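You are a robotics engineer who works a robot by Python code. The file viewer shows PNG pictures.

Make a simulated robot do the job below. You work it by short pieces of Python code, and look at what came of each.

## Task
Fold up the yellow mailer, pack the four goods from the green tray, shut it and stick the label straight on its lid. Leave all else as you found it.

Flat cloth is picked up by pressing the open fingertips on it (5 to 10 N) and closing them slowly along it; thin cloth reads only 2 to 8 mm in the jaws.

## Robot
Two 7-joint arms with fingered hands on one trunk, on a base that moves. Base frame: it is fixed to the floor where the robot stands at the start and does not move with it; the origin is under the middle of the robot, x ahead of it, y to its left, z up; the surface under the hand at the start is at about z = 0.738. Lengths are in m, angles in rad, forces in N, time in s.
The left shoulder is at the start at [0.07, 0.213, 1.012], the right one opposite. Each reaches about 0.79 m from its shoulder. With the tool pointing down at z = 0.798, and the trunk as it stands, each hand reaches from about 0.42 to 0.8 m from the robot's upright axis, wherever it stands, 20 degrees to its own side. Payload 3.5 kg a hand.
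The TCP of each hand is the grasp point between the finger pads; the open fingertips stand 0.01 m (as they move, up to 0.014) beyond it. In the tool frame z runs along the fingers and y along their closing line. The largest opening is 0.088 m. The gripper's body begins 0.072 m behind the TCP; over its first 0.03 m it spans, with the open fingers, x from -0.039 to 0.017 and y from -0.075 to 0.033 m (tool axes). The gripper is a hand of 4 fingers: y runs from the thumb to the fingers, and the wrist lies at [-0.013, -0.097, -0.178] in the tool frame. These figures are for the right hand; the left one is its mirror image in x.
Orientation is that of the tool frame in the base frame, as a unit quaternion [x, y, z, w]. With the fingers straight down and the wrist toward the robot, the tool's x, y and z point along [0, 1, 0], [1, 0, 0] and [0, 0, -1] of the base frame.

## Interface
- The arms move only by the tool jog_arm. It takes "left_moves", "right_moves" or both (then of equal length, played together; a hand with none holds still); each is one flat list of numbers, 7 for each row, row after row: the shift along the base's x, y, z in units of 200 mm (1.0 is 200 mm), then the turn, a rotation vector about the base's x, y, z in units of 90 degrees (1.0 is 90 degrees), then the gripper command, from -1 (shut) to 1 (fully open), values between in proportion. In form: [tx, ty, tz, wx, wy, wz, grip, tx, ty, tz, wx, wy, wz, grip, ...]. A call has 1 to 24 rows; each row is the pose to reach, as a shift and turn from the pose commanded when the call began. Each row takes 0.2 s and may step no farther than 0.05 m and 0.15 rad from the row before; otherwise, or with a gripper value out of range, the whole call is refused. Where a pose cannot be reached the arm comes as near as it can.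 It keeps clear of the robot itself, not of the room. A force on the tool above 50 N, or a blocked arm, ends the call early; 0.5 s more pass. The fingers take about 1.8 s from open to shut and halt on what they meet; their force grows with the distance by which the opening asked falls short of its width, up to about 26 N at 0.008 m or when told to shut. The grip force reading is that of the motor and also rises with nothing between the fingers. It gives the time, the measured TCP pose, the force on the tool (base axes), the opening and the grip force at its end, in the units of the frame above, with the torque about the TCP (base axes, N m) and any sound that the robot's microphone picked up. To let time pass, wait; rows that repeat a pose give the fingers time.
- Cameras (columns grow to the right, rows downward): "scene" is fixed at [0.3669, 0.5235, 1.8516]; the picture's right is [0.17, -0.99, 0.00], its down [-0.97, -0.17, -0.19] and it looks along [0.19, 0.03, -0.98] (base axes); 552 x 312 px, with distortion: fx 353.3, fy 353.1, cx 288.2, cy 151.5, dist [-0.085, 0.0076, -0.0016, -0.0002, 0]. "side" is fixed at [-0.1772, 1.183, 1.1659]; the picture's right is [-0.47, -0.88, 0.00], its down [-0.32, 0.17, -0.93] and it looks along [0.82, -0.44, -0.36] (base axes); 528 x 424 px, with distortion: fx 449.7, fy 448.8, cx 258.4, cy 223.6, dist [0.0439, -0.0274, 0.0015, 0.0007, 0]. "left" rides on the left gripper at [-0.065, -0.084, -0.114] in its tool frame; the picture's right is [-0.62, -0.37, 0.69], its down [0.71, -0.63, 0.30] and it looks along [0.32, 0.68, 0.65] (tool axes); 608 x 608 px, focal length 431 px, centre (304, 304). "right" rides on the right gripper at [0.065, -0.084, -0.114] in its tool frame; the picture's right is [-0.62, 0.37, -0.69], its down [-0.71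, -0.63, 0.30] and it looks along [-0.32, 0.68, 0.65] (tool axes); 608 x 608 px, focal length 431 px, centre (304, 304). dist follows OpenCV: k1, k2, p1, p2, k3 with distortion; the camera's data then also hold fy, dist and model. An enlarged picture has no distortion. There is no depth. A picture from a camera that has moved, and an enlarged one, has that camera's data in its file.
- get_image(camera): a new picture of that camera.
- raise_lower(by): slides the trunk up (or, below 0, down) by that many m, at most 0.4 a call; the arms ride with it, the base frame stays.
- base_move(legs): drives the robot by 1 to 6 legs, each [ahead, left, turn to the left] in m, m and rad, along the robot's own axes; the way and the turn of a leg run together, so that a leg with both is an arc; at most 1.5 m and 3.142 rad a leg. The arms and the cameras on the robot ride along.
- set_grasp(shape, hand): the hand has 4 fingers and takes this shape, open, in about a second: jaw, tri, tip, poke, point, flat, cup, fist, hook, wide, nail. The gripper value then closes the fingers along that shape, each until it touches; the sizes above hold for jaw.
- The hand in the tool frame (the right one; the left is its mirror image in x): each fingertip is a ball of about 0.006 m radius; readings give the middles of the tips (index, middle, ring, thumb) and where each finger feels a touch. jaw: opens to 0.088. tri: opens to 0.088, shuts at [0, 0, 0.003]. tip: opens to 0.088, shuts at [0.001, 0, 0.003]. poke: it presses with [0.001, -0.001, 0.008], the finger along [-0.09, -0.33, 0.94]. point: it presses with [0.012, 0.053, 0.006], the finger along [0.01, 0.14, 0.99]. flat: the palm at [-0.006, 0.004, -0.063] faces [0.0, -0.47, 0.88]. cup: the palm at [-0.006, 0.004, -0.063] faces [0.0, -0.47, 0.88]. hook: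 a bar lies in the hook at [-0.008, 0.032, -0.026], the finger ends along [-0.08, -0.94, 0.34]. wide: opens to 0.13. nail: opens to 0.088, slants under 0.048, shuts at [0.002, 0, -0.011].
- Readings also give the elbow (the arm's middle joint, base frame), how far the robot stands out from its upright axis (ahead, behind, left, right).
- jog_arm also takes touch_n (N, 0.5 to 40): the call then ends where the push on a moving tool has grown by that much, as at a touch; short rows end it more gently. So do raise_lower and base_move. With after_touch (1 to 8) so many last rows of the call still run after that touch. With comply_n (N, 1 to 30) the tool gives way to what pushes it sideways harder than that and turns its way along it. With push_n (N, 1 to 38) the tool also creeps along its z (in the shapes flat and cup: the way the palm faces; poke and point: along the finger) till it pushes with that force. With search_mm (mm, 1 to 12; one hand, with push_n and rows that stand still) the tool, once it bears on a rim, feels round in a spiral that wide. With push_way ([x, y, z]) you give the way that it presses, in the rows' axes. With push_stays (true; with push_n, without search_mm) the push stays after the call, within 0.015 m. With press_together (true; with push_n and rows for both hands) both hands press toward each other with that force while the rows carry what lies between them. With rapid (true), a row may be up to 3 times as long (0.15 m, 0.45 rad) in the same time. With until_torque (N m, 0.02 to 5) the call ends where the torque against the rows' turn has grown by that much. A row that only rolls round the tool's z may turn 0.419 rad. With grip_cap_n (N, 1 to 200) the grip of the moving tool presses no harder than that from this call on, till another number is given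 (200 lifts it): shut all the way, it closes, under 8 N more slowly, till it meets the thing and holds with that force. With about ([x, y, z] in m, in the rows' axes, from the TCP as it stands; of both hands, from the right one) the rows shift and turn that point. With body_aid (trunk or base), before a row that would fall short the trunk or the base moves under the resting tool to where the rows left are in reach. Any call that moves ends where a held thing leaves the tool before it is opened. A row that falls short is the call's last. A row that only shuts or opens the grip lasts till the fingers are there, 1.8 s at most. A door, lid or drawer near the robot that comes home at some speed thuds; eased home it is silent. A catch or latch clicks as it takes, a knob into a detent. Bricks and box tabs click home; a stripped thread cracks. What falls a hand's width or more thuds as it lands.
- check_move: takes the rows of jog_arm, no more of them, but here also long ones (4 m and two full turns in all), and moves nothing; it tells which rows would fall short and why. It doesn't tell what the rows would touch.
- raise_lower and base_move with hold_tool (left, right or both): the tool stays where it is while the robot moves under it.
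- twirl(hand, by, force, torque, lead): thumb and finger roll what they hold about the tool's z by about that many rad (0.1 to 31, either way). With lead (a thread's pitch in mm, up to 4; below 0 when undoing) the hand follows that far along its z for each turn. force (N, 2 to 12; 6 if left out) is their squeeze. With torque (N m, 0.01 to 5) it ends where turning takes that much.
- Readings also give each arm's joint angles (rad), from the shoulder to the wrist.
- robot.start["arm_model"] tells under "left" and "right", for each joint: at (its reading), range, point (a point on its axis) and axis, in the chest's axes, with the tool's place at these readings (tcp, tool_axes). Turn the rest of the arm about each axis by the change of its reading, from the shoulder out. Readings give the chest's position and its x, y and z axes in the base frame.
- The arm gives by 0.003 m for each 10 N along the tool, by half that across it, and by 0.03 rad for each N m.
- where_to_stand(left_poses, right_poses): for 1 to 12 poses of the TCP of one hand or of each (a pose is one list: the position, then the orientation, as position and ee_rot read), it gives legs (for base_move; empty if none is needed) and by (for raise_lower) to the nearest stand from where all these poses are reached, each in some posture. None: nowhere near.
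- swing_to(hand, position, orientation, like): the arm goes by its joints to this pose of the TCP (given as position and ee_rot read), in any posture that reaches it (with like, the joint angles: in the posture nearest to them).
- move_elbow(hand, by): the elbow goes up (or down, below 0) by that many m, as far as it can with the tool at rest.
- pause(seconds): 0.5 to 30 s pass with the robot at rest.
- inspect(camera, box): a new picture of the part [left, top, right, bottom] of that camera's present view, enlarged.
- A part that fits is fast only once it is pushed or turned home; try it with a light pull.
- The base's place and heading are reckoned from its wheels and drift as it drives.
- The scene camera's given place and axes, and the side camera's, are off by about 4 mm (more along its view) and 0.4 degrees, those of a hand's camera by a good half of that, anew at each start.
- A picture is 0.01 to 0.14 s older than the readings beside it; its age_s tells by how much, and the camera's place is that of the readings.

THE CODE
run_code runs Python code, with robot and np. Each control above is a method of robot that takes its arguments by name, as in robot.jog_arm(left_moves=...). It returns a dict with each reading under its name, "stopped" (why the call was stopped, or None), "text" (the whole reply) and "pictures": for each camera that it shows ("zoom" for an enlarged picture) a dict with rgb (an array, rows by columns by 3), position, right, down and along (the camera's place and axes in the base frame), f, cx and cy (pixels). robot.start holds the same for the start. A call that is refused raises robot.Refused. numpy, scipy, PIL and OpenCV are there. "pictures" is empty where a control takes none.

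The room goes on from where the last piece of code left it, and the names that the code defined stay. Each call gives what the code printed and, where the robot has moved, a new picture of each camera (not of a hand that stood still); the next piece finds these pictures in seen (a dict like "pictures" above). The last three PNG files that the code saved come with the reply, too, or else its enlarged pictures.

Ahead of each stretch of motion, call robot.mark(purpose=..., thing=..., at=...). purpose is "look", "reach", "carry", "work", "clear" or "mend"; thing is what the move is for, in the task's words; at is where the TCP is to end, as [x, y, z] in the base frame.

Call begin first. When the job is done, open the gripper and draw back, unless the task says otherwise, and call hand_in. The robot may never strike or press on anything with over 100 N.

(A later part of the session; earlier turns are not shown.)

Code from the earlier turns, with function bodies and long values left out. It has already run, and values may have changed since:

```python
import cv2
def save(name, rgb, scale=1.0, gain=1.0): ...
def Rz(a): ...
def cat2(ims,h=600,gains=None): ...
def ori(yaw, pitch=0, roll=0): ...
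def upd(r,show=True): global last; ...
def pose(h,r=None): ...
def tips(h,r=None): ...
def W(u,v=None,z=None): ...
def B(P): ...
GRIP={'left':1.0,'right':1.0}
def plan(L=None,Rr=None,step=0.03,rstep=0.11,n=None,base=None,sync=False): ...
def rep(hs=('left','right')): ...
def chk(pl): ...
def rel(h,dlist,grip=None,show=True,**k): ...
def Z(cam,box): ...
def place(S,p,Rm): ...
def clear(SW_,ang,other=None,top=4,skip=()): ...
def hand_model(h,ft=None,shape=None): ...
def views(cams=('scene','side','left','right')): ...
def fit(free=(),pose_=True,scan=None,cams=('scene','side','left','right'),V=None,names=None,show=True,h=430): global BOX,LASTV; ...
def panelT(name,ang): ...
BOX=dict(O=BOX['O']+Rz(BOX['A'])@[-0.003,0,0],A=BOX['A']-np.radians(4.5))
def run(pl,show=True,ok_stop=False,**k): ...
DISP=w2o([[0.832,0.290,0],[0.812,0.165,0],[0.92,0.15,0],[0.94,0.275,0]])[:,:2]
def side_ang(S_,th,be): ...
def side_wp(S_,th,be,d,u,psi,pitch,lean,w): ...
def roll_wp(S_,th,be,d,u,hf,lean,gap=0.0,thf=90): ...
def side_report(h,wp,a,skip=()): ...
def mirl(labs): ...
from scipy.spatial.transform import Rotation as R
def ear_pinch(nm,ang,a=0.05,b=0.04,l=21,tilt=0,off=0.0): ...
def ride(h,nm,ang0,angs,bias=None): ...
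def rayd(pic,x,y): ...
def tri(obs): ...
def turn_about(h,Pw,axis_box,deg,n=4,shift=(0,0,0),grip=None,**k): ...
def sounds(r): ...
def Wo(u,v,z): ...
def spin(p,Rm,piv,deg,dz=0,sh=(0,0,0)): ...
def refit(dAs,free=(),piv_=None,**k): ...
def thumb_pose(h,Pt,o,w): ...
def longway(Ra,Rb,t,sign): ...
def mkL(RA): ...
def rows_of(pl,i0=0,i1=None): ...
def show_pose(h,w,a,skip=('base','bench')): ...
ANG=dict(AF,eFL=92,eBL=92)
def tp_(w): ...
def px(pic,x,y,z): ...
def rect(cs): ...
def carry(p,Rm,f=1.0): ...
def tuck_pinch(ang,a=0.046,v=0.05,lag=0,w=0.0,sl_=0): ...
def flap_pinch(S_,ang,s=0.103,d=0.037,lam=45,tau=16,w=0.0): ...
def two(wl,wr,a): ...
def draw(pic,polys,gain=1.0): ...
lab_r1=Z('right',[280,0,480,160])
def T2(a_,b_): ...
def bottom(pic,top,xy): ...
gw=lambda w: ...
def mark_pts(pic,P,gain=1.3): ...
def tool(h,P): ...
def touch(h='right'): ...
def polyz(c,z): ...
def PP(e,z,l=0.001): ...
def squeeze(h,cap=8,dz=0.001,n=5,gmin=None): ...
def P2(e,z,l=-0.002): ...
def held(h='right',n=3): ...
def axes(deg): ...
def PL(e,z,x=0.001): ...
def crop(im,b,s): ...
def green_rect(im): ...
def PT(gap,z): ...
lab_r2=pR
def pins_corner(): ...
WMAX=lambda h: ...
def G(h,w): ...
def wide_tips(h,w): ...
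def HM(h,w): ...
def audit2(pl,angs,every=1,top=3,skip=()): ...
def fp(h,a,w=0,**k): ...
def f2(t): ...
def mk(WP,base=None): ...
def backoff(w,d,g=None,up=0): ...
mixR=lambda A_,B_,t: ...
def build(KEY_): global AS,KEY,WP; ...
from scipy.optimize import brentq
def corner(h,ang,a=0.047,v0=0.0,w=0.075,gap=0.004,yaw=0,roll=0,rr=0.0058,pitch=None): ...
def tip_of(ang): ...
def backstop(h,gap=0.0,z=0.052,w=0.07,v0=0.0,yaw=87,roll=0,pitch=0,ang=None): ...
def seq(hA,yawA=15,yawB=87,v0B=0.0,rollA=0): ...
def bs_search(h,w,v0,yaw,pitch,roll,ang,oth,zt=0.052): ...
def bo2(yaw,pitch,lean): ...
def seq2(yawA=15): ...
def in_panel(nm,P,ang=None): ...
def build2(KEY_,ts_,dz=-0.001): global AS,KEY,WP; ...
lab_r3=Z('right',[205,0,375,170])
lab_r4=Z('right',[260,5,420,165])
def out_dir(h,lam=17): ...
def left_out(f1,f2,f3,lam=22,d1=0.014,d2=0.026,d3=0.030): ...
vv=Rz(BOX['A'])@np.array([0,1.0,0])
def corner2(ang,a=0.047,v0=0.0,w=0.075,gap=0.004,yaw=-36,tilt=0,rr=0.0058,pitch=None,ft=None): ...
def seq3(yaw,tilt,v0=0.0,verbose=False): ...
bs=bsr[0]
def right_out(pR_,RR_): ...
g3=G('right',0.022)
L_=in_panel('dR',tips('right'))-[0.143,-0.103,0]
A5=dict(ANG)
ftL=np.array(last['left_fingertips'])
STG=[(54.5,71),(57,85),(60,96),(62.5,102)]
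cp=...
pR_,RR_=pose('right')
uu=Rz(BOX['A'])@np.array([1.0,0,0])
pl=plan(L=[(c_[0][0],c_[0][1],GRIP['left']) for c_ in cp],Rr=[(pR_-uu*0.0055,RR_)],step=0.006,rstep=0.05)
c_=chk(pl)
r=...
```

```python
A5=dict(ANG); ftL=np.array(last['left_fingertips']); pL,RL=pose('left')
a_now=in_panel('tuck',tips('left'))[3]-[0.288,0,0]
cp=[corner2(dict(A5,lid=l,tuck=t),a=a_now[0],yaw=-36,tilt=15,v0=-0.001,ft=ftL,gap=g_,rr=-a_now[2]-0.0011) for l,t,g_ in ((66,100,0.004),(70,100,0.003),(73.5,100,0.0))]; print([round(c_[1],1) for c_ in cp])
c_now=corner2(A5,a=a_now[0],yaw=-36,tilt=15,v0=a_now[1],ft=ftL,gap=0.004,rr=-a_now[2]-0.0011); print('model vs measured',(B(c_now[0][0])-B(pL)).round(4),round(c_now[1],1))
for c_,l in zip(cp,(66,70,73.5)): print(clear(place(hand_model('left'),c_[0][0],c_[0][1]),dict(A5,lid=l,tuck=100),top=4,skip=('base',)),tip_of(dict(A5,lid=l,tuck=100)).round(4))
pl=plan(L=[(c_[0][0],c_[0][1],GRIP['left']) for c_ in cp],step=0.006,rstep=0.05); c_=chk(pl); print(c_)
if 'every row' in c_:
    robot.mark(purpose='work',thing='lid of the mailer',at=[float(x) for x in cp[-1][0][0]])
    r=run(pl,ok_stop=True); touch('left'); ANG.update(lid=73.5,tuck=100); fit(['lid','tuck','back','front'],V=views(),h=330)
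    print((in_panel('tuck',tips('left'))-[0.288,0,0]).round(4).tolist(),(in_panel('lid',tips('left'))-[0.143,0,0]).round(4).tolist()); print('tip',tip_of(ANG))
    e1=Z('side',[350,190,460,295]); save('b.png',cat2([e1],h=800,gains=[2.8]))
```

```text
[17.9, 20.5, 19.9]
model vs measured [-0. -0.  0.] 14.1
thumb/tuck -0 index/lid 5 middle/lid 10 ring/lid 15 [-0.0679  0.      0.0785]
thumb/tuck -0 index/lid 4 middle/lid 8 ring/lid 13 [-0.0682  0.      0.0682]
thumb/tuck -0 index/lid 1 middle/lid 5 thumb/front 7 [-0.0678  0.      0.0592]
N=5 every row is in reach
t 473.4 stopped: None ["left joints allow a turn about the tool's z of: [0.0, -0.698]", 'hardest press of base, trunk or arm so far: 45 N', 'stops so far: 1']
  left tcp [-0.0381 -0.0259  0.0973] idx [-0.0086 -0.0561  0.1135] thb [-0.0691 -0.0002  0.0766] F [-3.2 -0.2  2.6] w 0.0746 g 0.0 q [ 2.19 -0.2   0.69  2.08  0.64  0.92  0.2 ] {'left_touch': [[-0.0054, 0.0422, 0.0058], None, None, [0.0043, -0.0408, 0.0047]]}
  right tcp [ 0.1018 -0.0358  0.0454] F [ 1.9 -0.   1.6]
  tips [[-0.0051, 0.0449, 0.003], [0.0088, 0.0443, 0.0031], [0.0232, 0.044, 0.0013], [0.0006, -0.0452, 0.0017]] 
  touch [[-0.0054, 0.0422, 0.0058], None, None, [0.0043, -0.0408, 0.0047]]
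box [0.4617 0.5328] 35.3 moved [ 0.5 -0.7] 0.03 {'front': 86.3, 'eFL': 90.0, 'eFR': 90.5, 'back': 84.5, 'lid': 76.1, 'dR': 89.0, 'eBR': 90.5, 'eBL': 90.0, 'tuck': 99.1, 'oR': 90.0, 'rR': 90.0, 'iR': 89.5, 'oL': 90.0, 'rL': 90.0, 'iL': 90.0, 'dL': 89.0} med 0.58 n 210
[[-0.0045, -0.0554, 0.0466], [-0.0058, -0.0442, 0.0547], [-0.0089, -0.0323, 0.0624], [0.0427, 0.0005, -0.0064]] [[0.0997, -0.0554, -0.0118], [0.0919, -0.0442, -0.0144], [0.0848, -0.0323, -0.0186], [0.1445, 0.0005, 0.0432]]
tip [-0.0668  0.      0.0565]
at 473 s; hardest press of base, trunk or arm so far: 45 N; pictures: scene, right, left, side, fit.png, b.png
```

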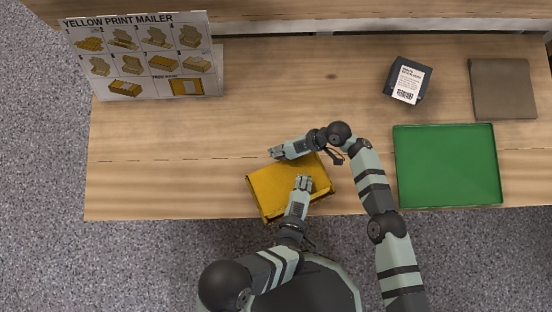

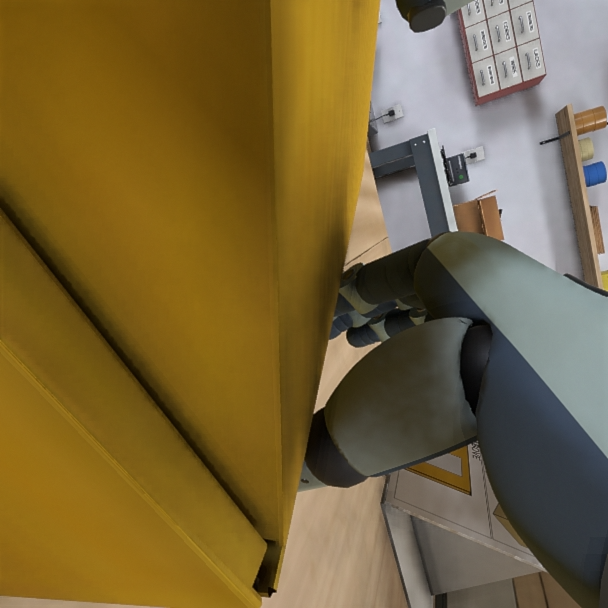

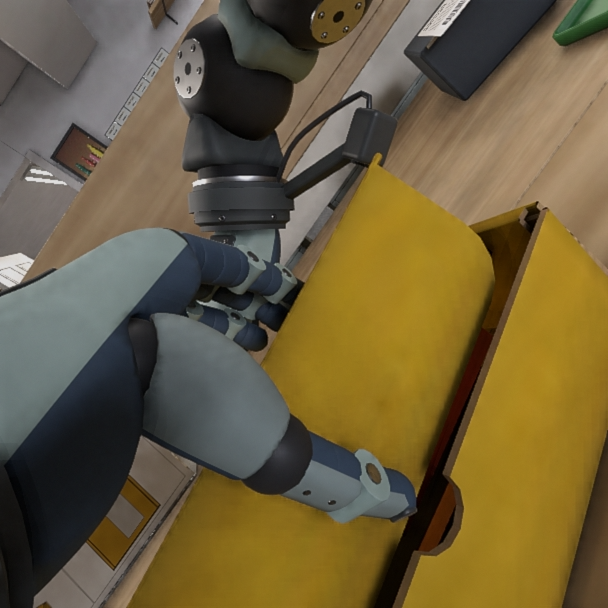

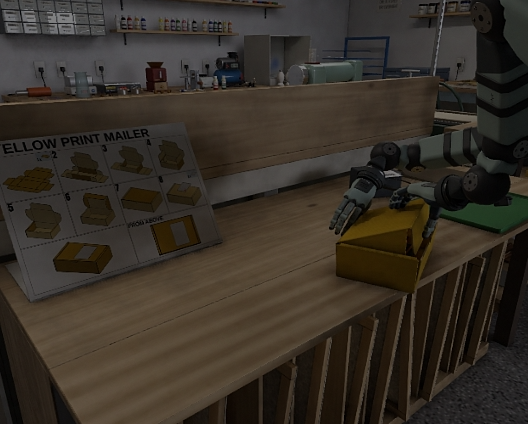

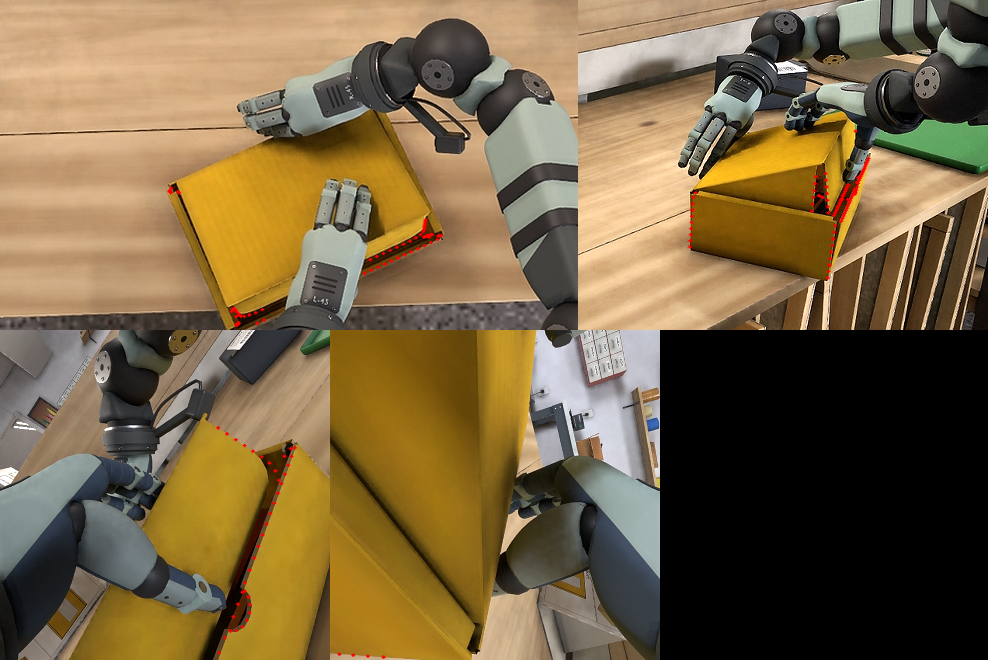

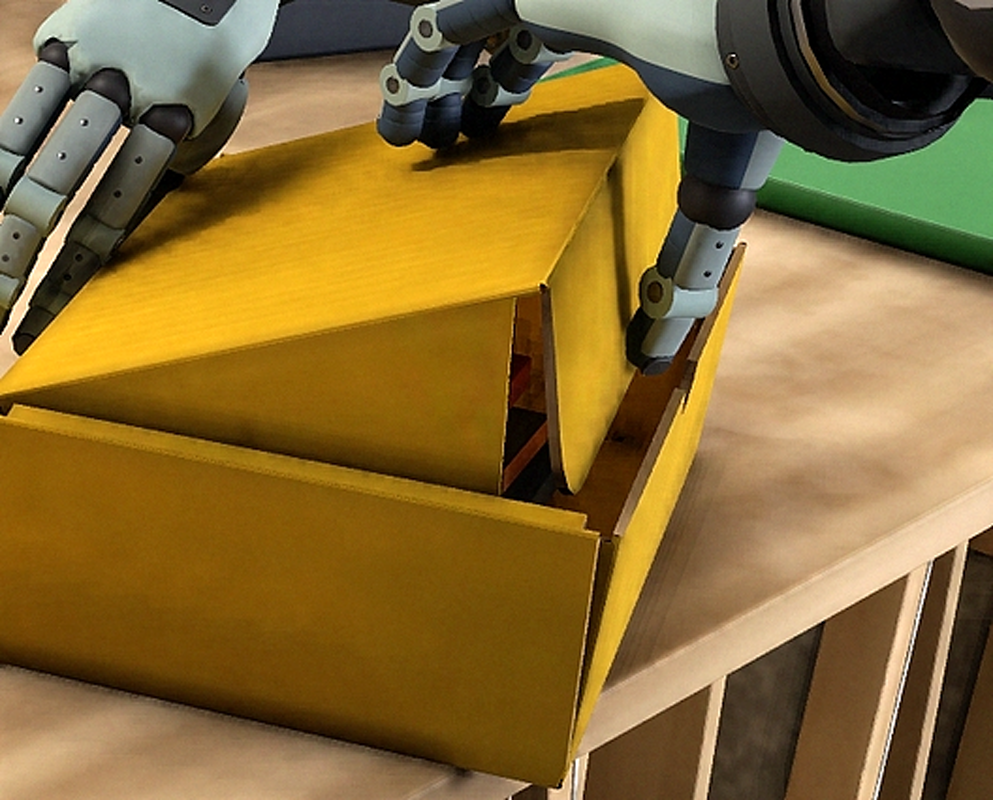

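```python
ftL=np.array(last['left_fingertips']); pL,RL=pose('left'); Tb=B(tips('left'))
A6=dict(ANG,back=85.5); A6['lid']=brentq(lambda l:-in_panel('lid',tips('left'),dict(A6,lid=l))[0,2]-0.0068,65,85); print('lid by index',A6['lid'])
Li=in_panel('lid',tips('left'),A6)[0]
def press_pose(l,zth):
    a=dict(A6,lid=l); Rl,tl=panelT('lid',a); Pi=Rl@Li+tl+[0,0,0.0011]
    def mkp(p):
        o=R.from_euler('y',-np.radians(p)).as_matrix()@R.from_euler('x',-np.radians(15)).as_matrix()@ori(-36,0,0); t=Pi-o@ft_[0]
        d=(-((ft_[:3]@o.T+t-[0,0,0.0011]-tl)@Rl)[:,2]).min(); t=t-Rl[:,2]*max(0,-Li[2]-d); return t,o
    ft_=ftL; p=brentq(lambda p:(mkp(p)[0]+mkp(p)[1]@ft_[3])[2]-zth,-40,40); t,o=mkp(p); return (W(t),Rz(BOX['A'])@o,GRIP['left']),p,(ft_@o.T+t)
ws=[]
for l,zth in ((A6['lid']+2.0,0.0745),(A6['lid']+5,0.0765),(83,0.080),(88,0.083),(92,0.084),(95.0,0.084)):
    w_,p,T_=press_pose(l,zth); ws.append(w_); print(round(l,1),round(p,1),T_[[0,2,3]].round(4).tolist(),clear(place(hand_model('left'),w_[0],w_[1]),dict(A6,lid=l,tuck=88),place(hand_model('right'),*pose('right')),top=4,skip=('base','tuck')))
pl=plan(L=ws,step=0.005,rstep=0.055); c_=chk(pl); print(c_)
```

```text
lid by index 72.02474951505775
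74.0 19.4 [[-0.0106, -0.0554, 0.1104], [0.0059, -0.0324, 0.1115], [-0.0717, 0.0005, 0.0745]] index/lid -0 middle/lid 2 ring/lid 6 thumb/front 7
77.0 13.2 [[-0.0126, -0.0554, 0.1056], [0.0039, -0.0324, 0.1049], [-0.0772, 0.0005, 0.0765]] index/lid -0 middle/lid 1 ring/lid 4 thumb/front 6
83 2.7 [[-0.0156, -0.0554, 0.0969], [0.0005, -0.0324, 0.0932], [-0.0845, 0.0005, 0.08]] middle/lid -0 ring/lid 0 index/lid 1 thumb/front 9
88 -4.5 [[-0.0174, -0.0554, 0.0912], [-0.0018, -0.0324, 0.0855], [-0.0878, 0.0005, 0.083]] ring/lid -0 middle/lid 1 index/lid 4 thumb/front 12
92 -8.9 [[-0.0185, -0.0554, 0.0867], [-0.0035, -0.0324, 0.0798], [-0.0894, 0.0005, 0.084]] ring/lid -0 middle/lid 2 index/lid 6 thumb/front 14
95.0 -11.9 [[-0.0193, -0.0554, 0.083], [-0.0047, -0.0324, 0.0755], [-0.0902, 0.0005, 0.084]] ring/lid -0 middle/lid 3 index/lid 7 thumb/front 14
N=11 every row is in reach
at 473 s; hardest press of base, trunk or arm so far: 45 N; pictures: scene, side
```

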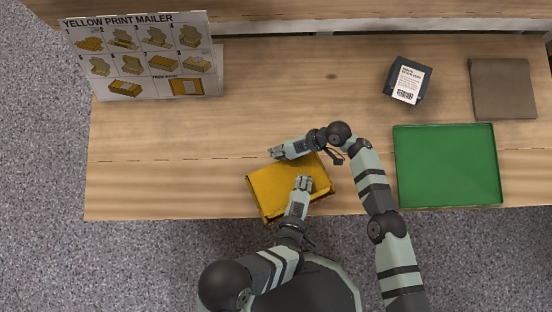

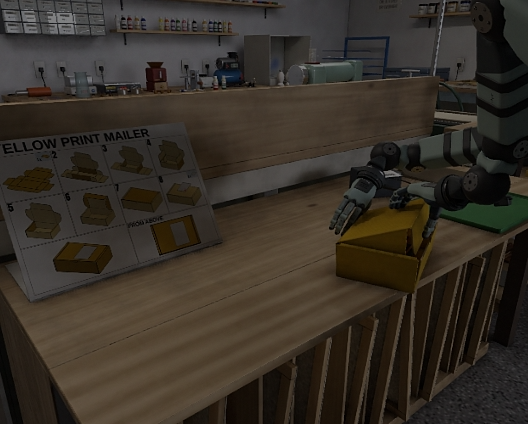

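```python
robot.mark(purpose='work',thing='lid of the mailer',at=[float(x) for x in ws[-1][0]])
r=run(pl,ok_stop=True,touch_n=12); touch('left'); print(sounds(r)); ANG.update(lid=93,tuck=84,back=85.5); fit(['lid','back','front'],V=views(),h=330)
print(B(tips('left')).round(4).tolist())
e1=Z('side',[325,195,455,300]); zs=Z('scene',[235,135,355,230]); save('b.png',cat2([e1,zs],h=620,gains=[2.8,1.3]))
```

```text
t 475.1 stopped: stopped in row 6 (right hand): the held thing left the tool; the commanded pose is now the measured one ["left joints allow a turn about the tool's z of: [2.967, -1.222]", 'hardest press of base, trunk or arm so far: 45 N', 'stops so far: 1', 'stopped in row 6 (right hand): the held thing left the tool; the commanded pose is now the measured one']
  left tcp [-0.0439 -0.0243  0.0914] idx [-0.0152 -0.0512  0.0991] thb [-0.077  -0.0006  0.077 ] F [0.6 0.1 1.2] w 0.0752 g 0.0 q [ 2.21 -0.09  0.66  2.06  0.39  0.72  0.05] {'left_touch': [[-0.0046, 0.0385, 0.0089], None, None, None]}
  right tcp [ 0.1007 -0.0336  0.0439] F [ 0.3 -0.3  0. ]
  tips [[-0.0045, 0.0396, 0.0038], [0.0088, 0.0425, 0.0023], [0.0232, 0.044, 0.0013], [0.0002, -0.0431, 0.0029]] 
  touch [[-0.0046, 0.0385, 0.0089], None, None, None]
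[]
box [0.4621 0.5321] 35.22 moved [-0.1 -0.8] -0.07 {'front': 86.1, 'eFL': 90.0, 'eFR': 90.5, 'back': 91.1, 'lid': 90.8, 'dR': 89.0, 'eBR': 90.5, 'eBL': 90.0, 'tuck': 84.0, 'oR': 90.0, 'rR': 90.0, 'iR': 89.5, 'oL': 90.0, 'rL': 90.0, 'iL': 90.0, 'dL': 89.0} med 0.51 n 168
[[-0.0151, -0.0504, 0.0991], [-0.0049, -0.0412, 0.0995], [0.0049, -0.0305, 0.099], [-0.0769, 0.0001, 0.077]]
at 475 s; hardest press of base, trunk or arm so far: 45 N; pictures: scene, right, left, side, fit.png, b.png
```

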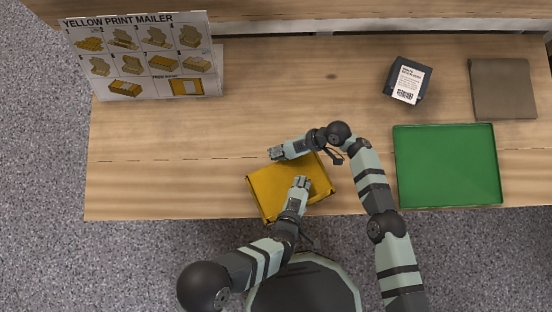

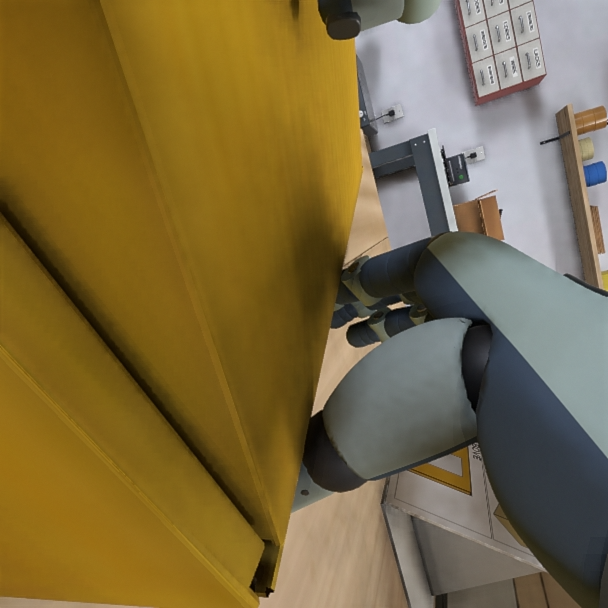

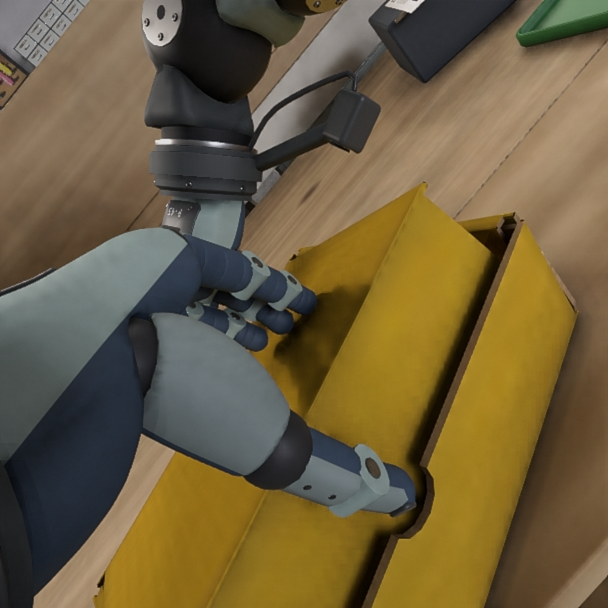

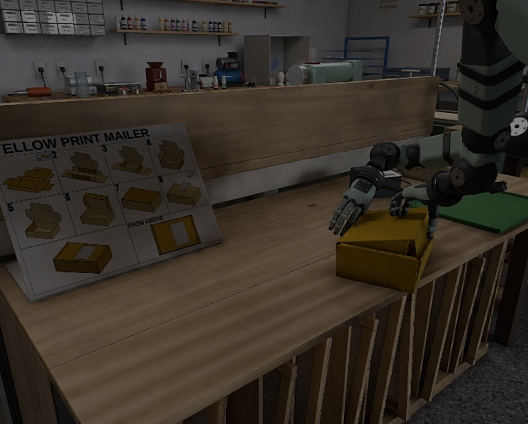

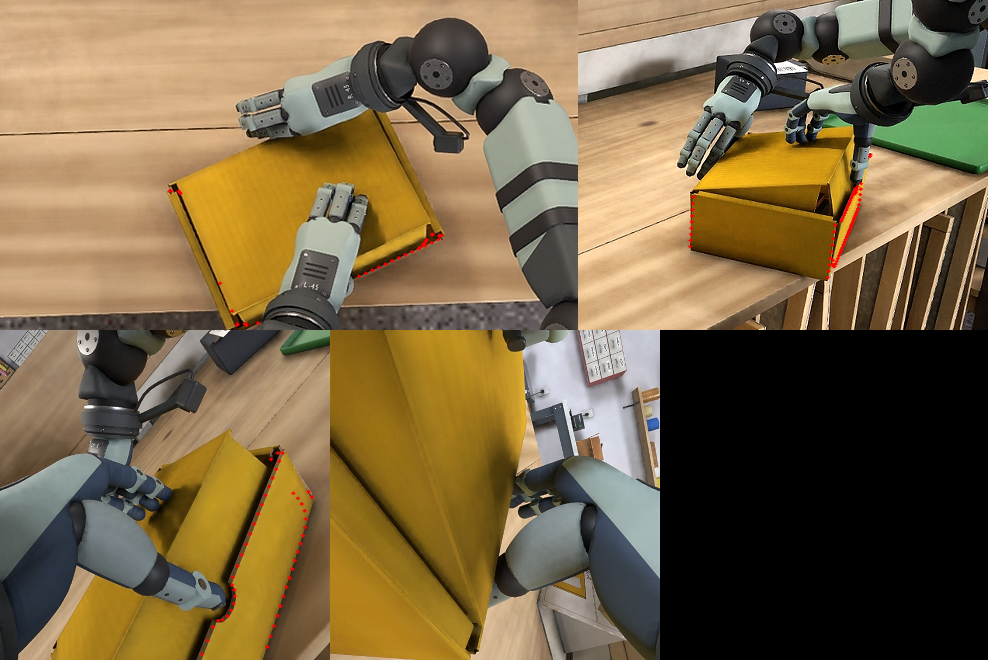

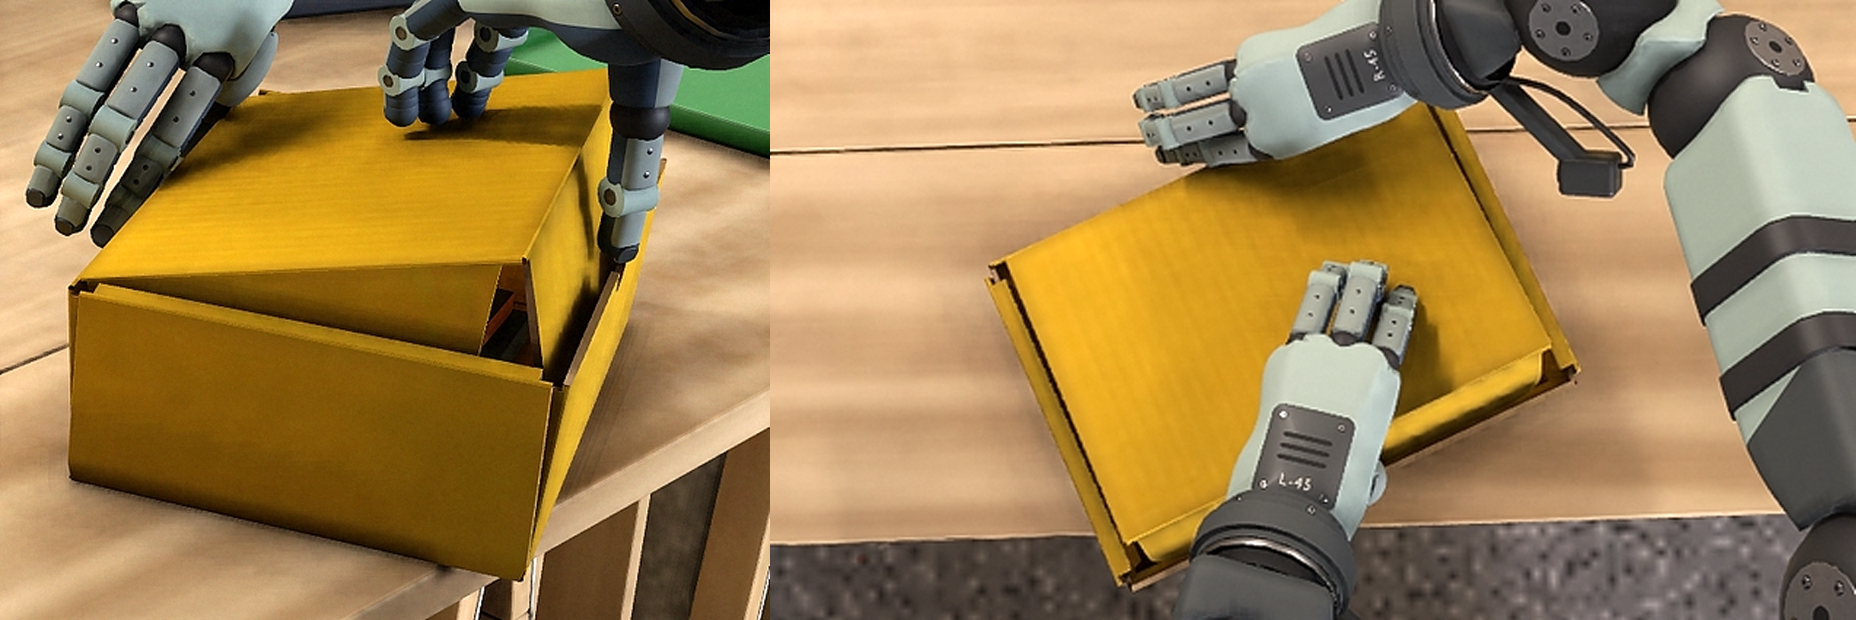

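```python
ANG.update(back=85.5,lid=80,tuck=86)
pl=plan(L=ws[2:],step=0.005,rstep=0.055)
r=run(pl,ok_stop=True,touch_n=12); touch('left'); print(sounds(r)); ANG.update(lid=94,tuck=84,back=85.5); fit([],V=views(),h=330)
print(B(tips('left')).round(4).tolist())
e1=Z('side',[325,195,455,300]); zs=Z('scene',[235,135,355,230]); save('b.png',cat2([e1,zs],h=620,gains=[2.8,1.3]))
```

```text
t 477.0 stopped: None ["left joints allow a turn about the tool's z of: [4.014, -1.396]", 'hardest press of base, trunk or arm so far: 45 N', 'stops so far: 1']
  left tcp [-0.0542 -0.0248  0.0867] idx [-0.0223 -0.0542  0.0852] thb [-0.0913 -0.0006  0.085 ] F [0.6 0.9 4.4] w 0.0728 g 0.1 q [ 2.18  0.05  0.66  1.94  0.23  0.3  -0.01] {'left_touch': [None, None, [0.0275, 0.0486, 0.0061], None]}
  right tcp [ 0.1009 -0.0321  0.0438] F [ 0.7 -0.2  0.3]
  tips [[-0.0055, 0.0429, 0.003], [0.0094, 0.0396, 0.0029], [0.0225, 0.0451, 0.0002], [-0.0002, -0.0443, 0.0024]] 
  touch [None, None, [0.0275, 0.0486, 0.0061], None]
[]
box [0.4603 0.5336] 35.2 moved [-0.5  2.3] -0.02 {'front': 86.1, 'eFL': 90.0, 'eFR': 90.5, 'back': 85.5, 'lid': 94.0, 'dR': 89.0, 'eBR': 90.5, 'eBL': 90.0, 'tuck': 84.0, 'oR': 90.0, 'rR': 90.0, 'iR': 89.5, 'oL': 90.0, 'rL': 90.0, 'iL': 90.0, 'dL': 89.0} med 0.7 n 141
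[[-0.0218, -0.0565, 0.0852], [-0.0166, -0.0429, 0.0805], [-0.0046, -0.0351, 0.0787], [-0.0908, -0.0029, 0.085]]
at 477 s; hardest press of base, trunk or arm so far: 45 N; pictures: scene, right, left, side, fit.png, b.png
```

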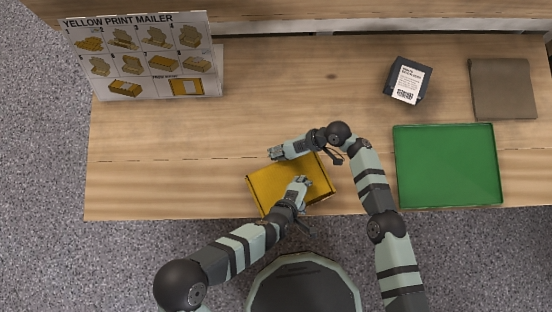

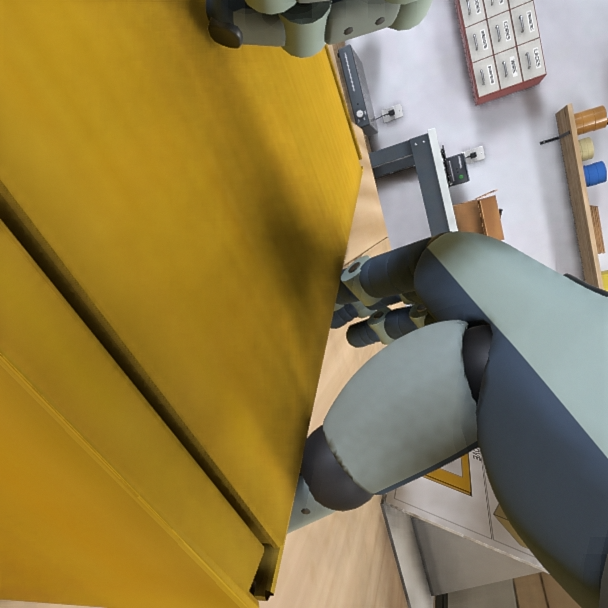

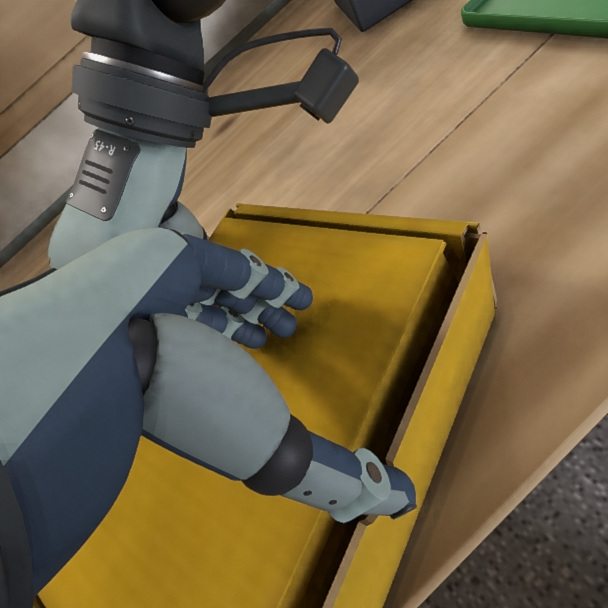

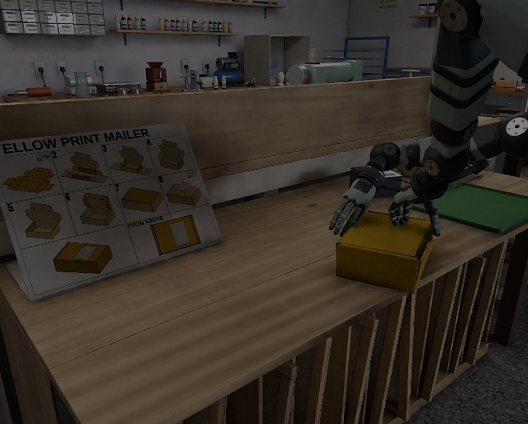

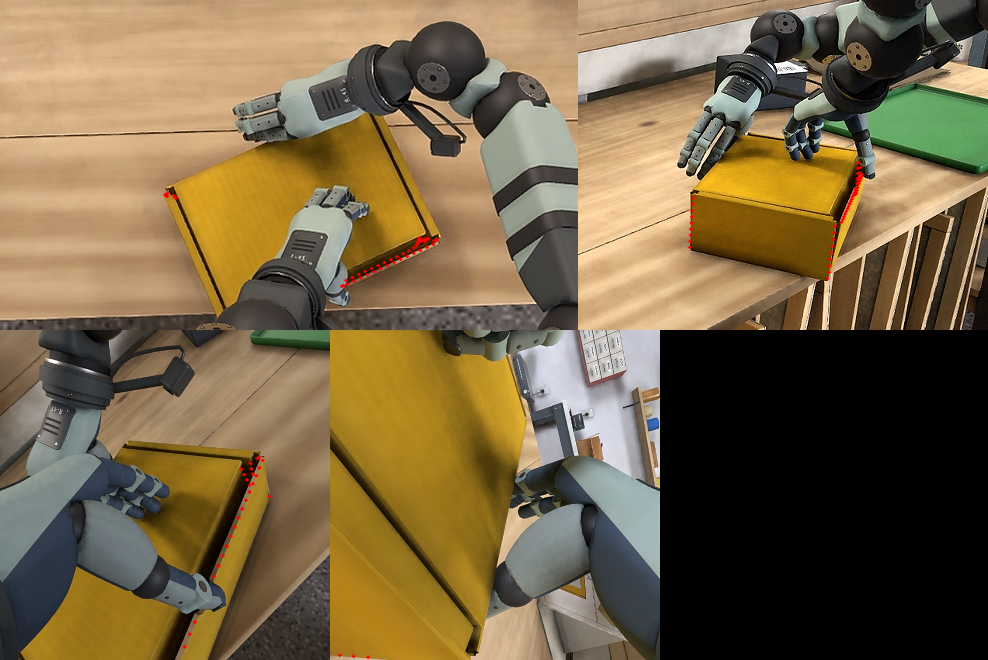

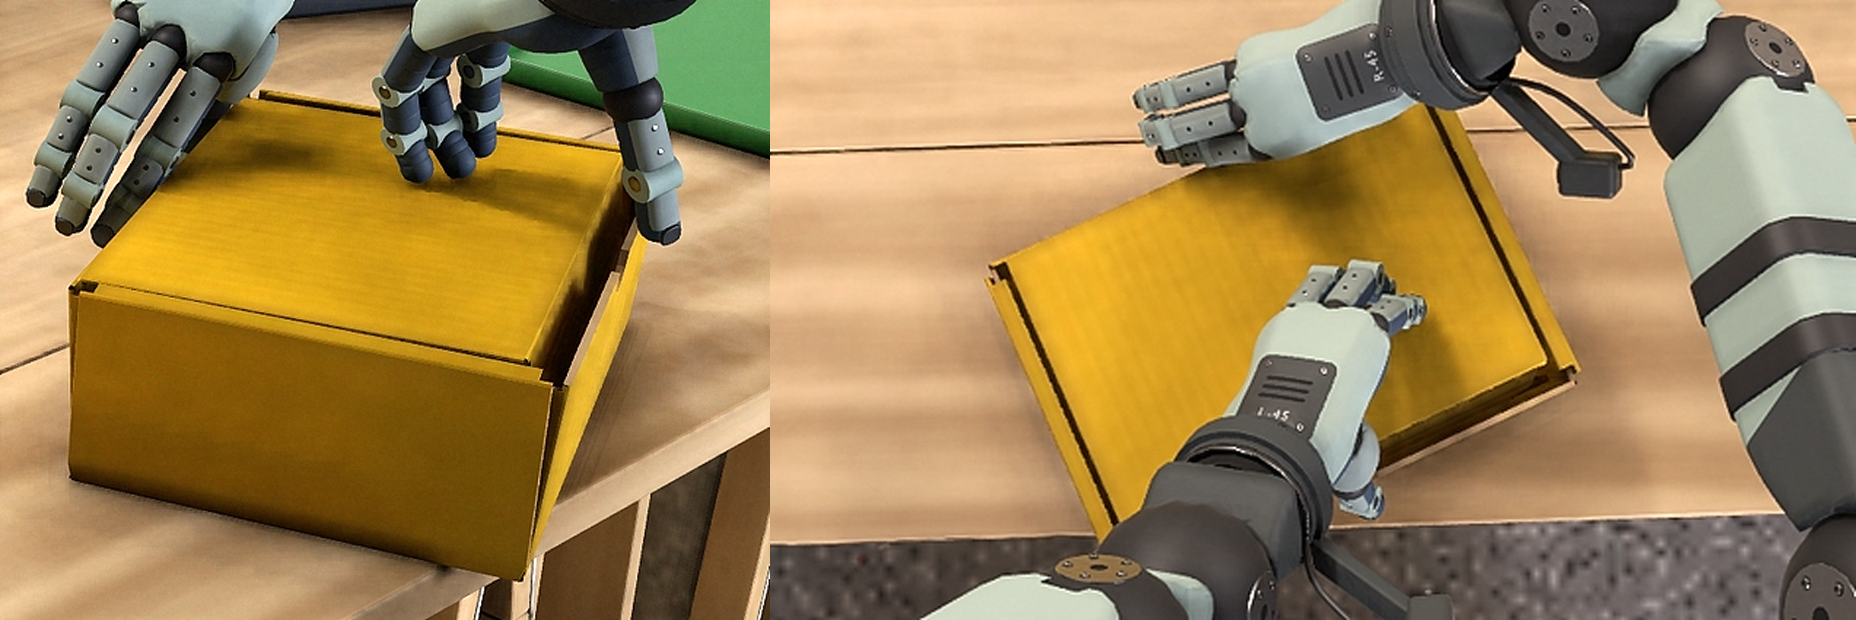

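```python
lab_s=Z('scene',[378,52,438,110]); lab_l=Z('left',[320,0,440,120])
save('a.png',cv2.resize(np.clip(lab_s['rgb']*1.25,0,255).astype(np.uint8),None,fx=3,fy=3,interpolation=cv2.INTER_CUBIC))
save('b.png',cat2([lab_r3,lab_r4],h=912,gains=[1.2,1.3]))
save('c.png',cat2([lab_r1,lab_r2],h=912,gains=[1.2,1.2]))
print(DISP, lab_r1['rgb'].shape)
```

```text
[[0.8332 0.2958]
 [0.8154 0.1705]
 [0.9236 0.1574]
 [0.9414 0.2827]] (608, 608, 3)
at 477 s; hardest press of base, trunk or arm so far: 45 N; pictures: a.png, b.png, c.png
```

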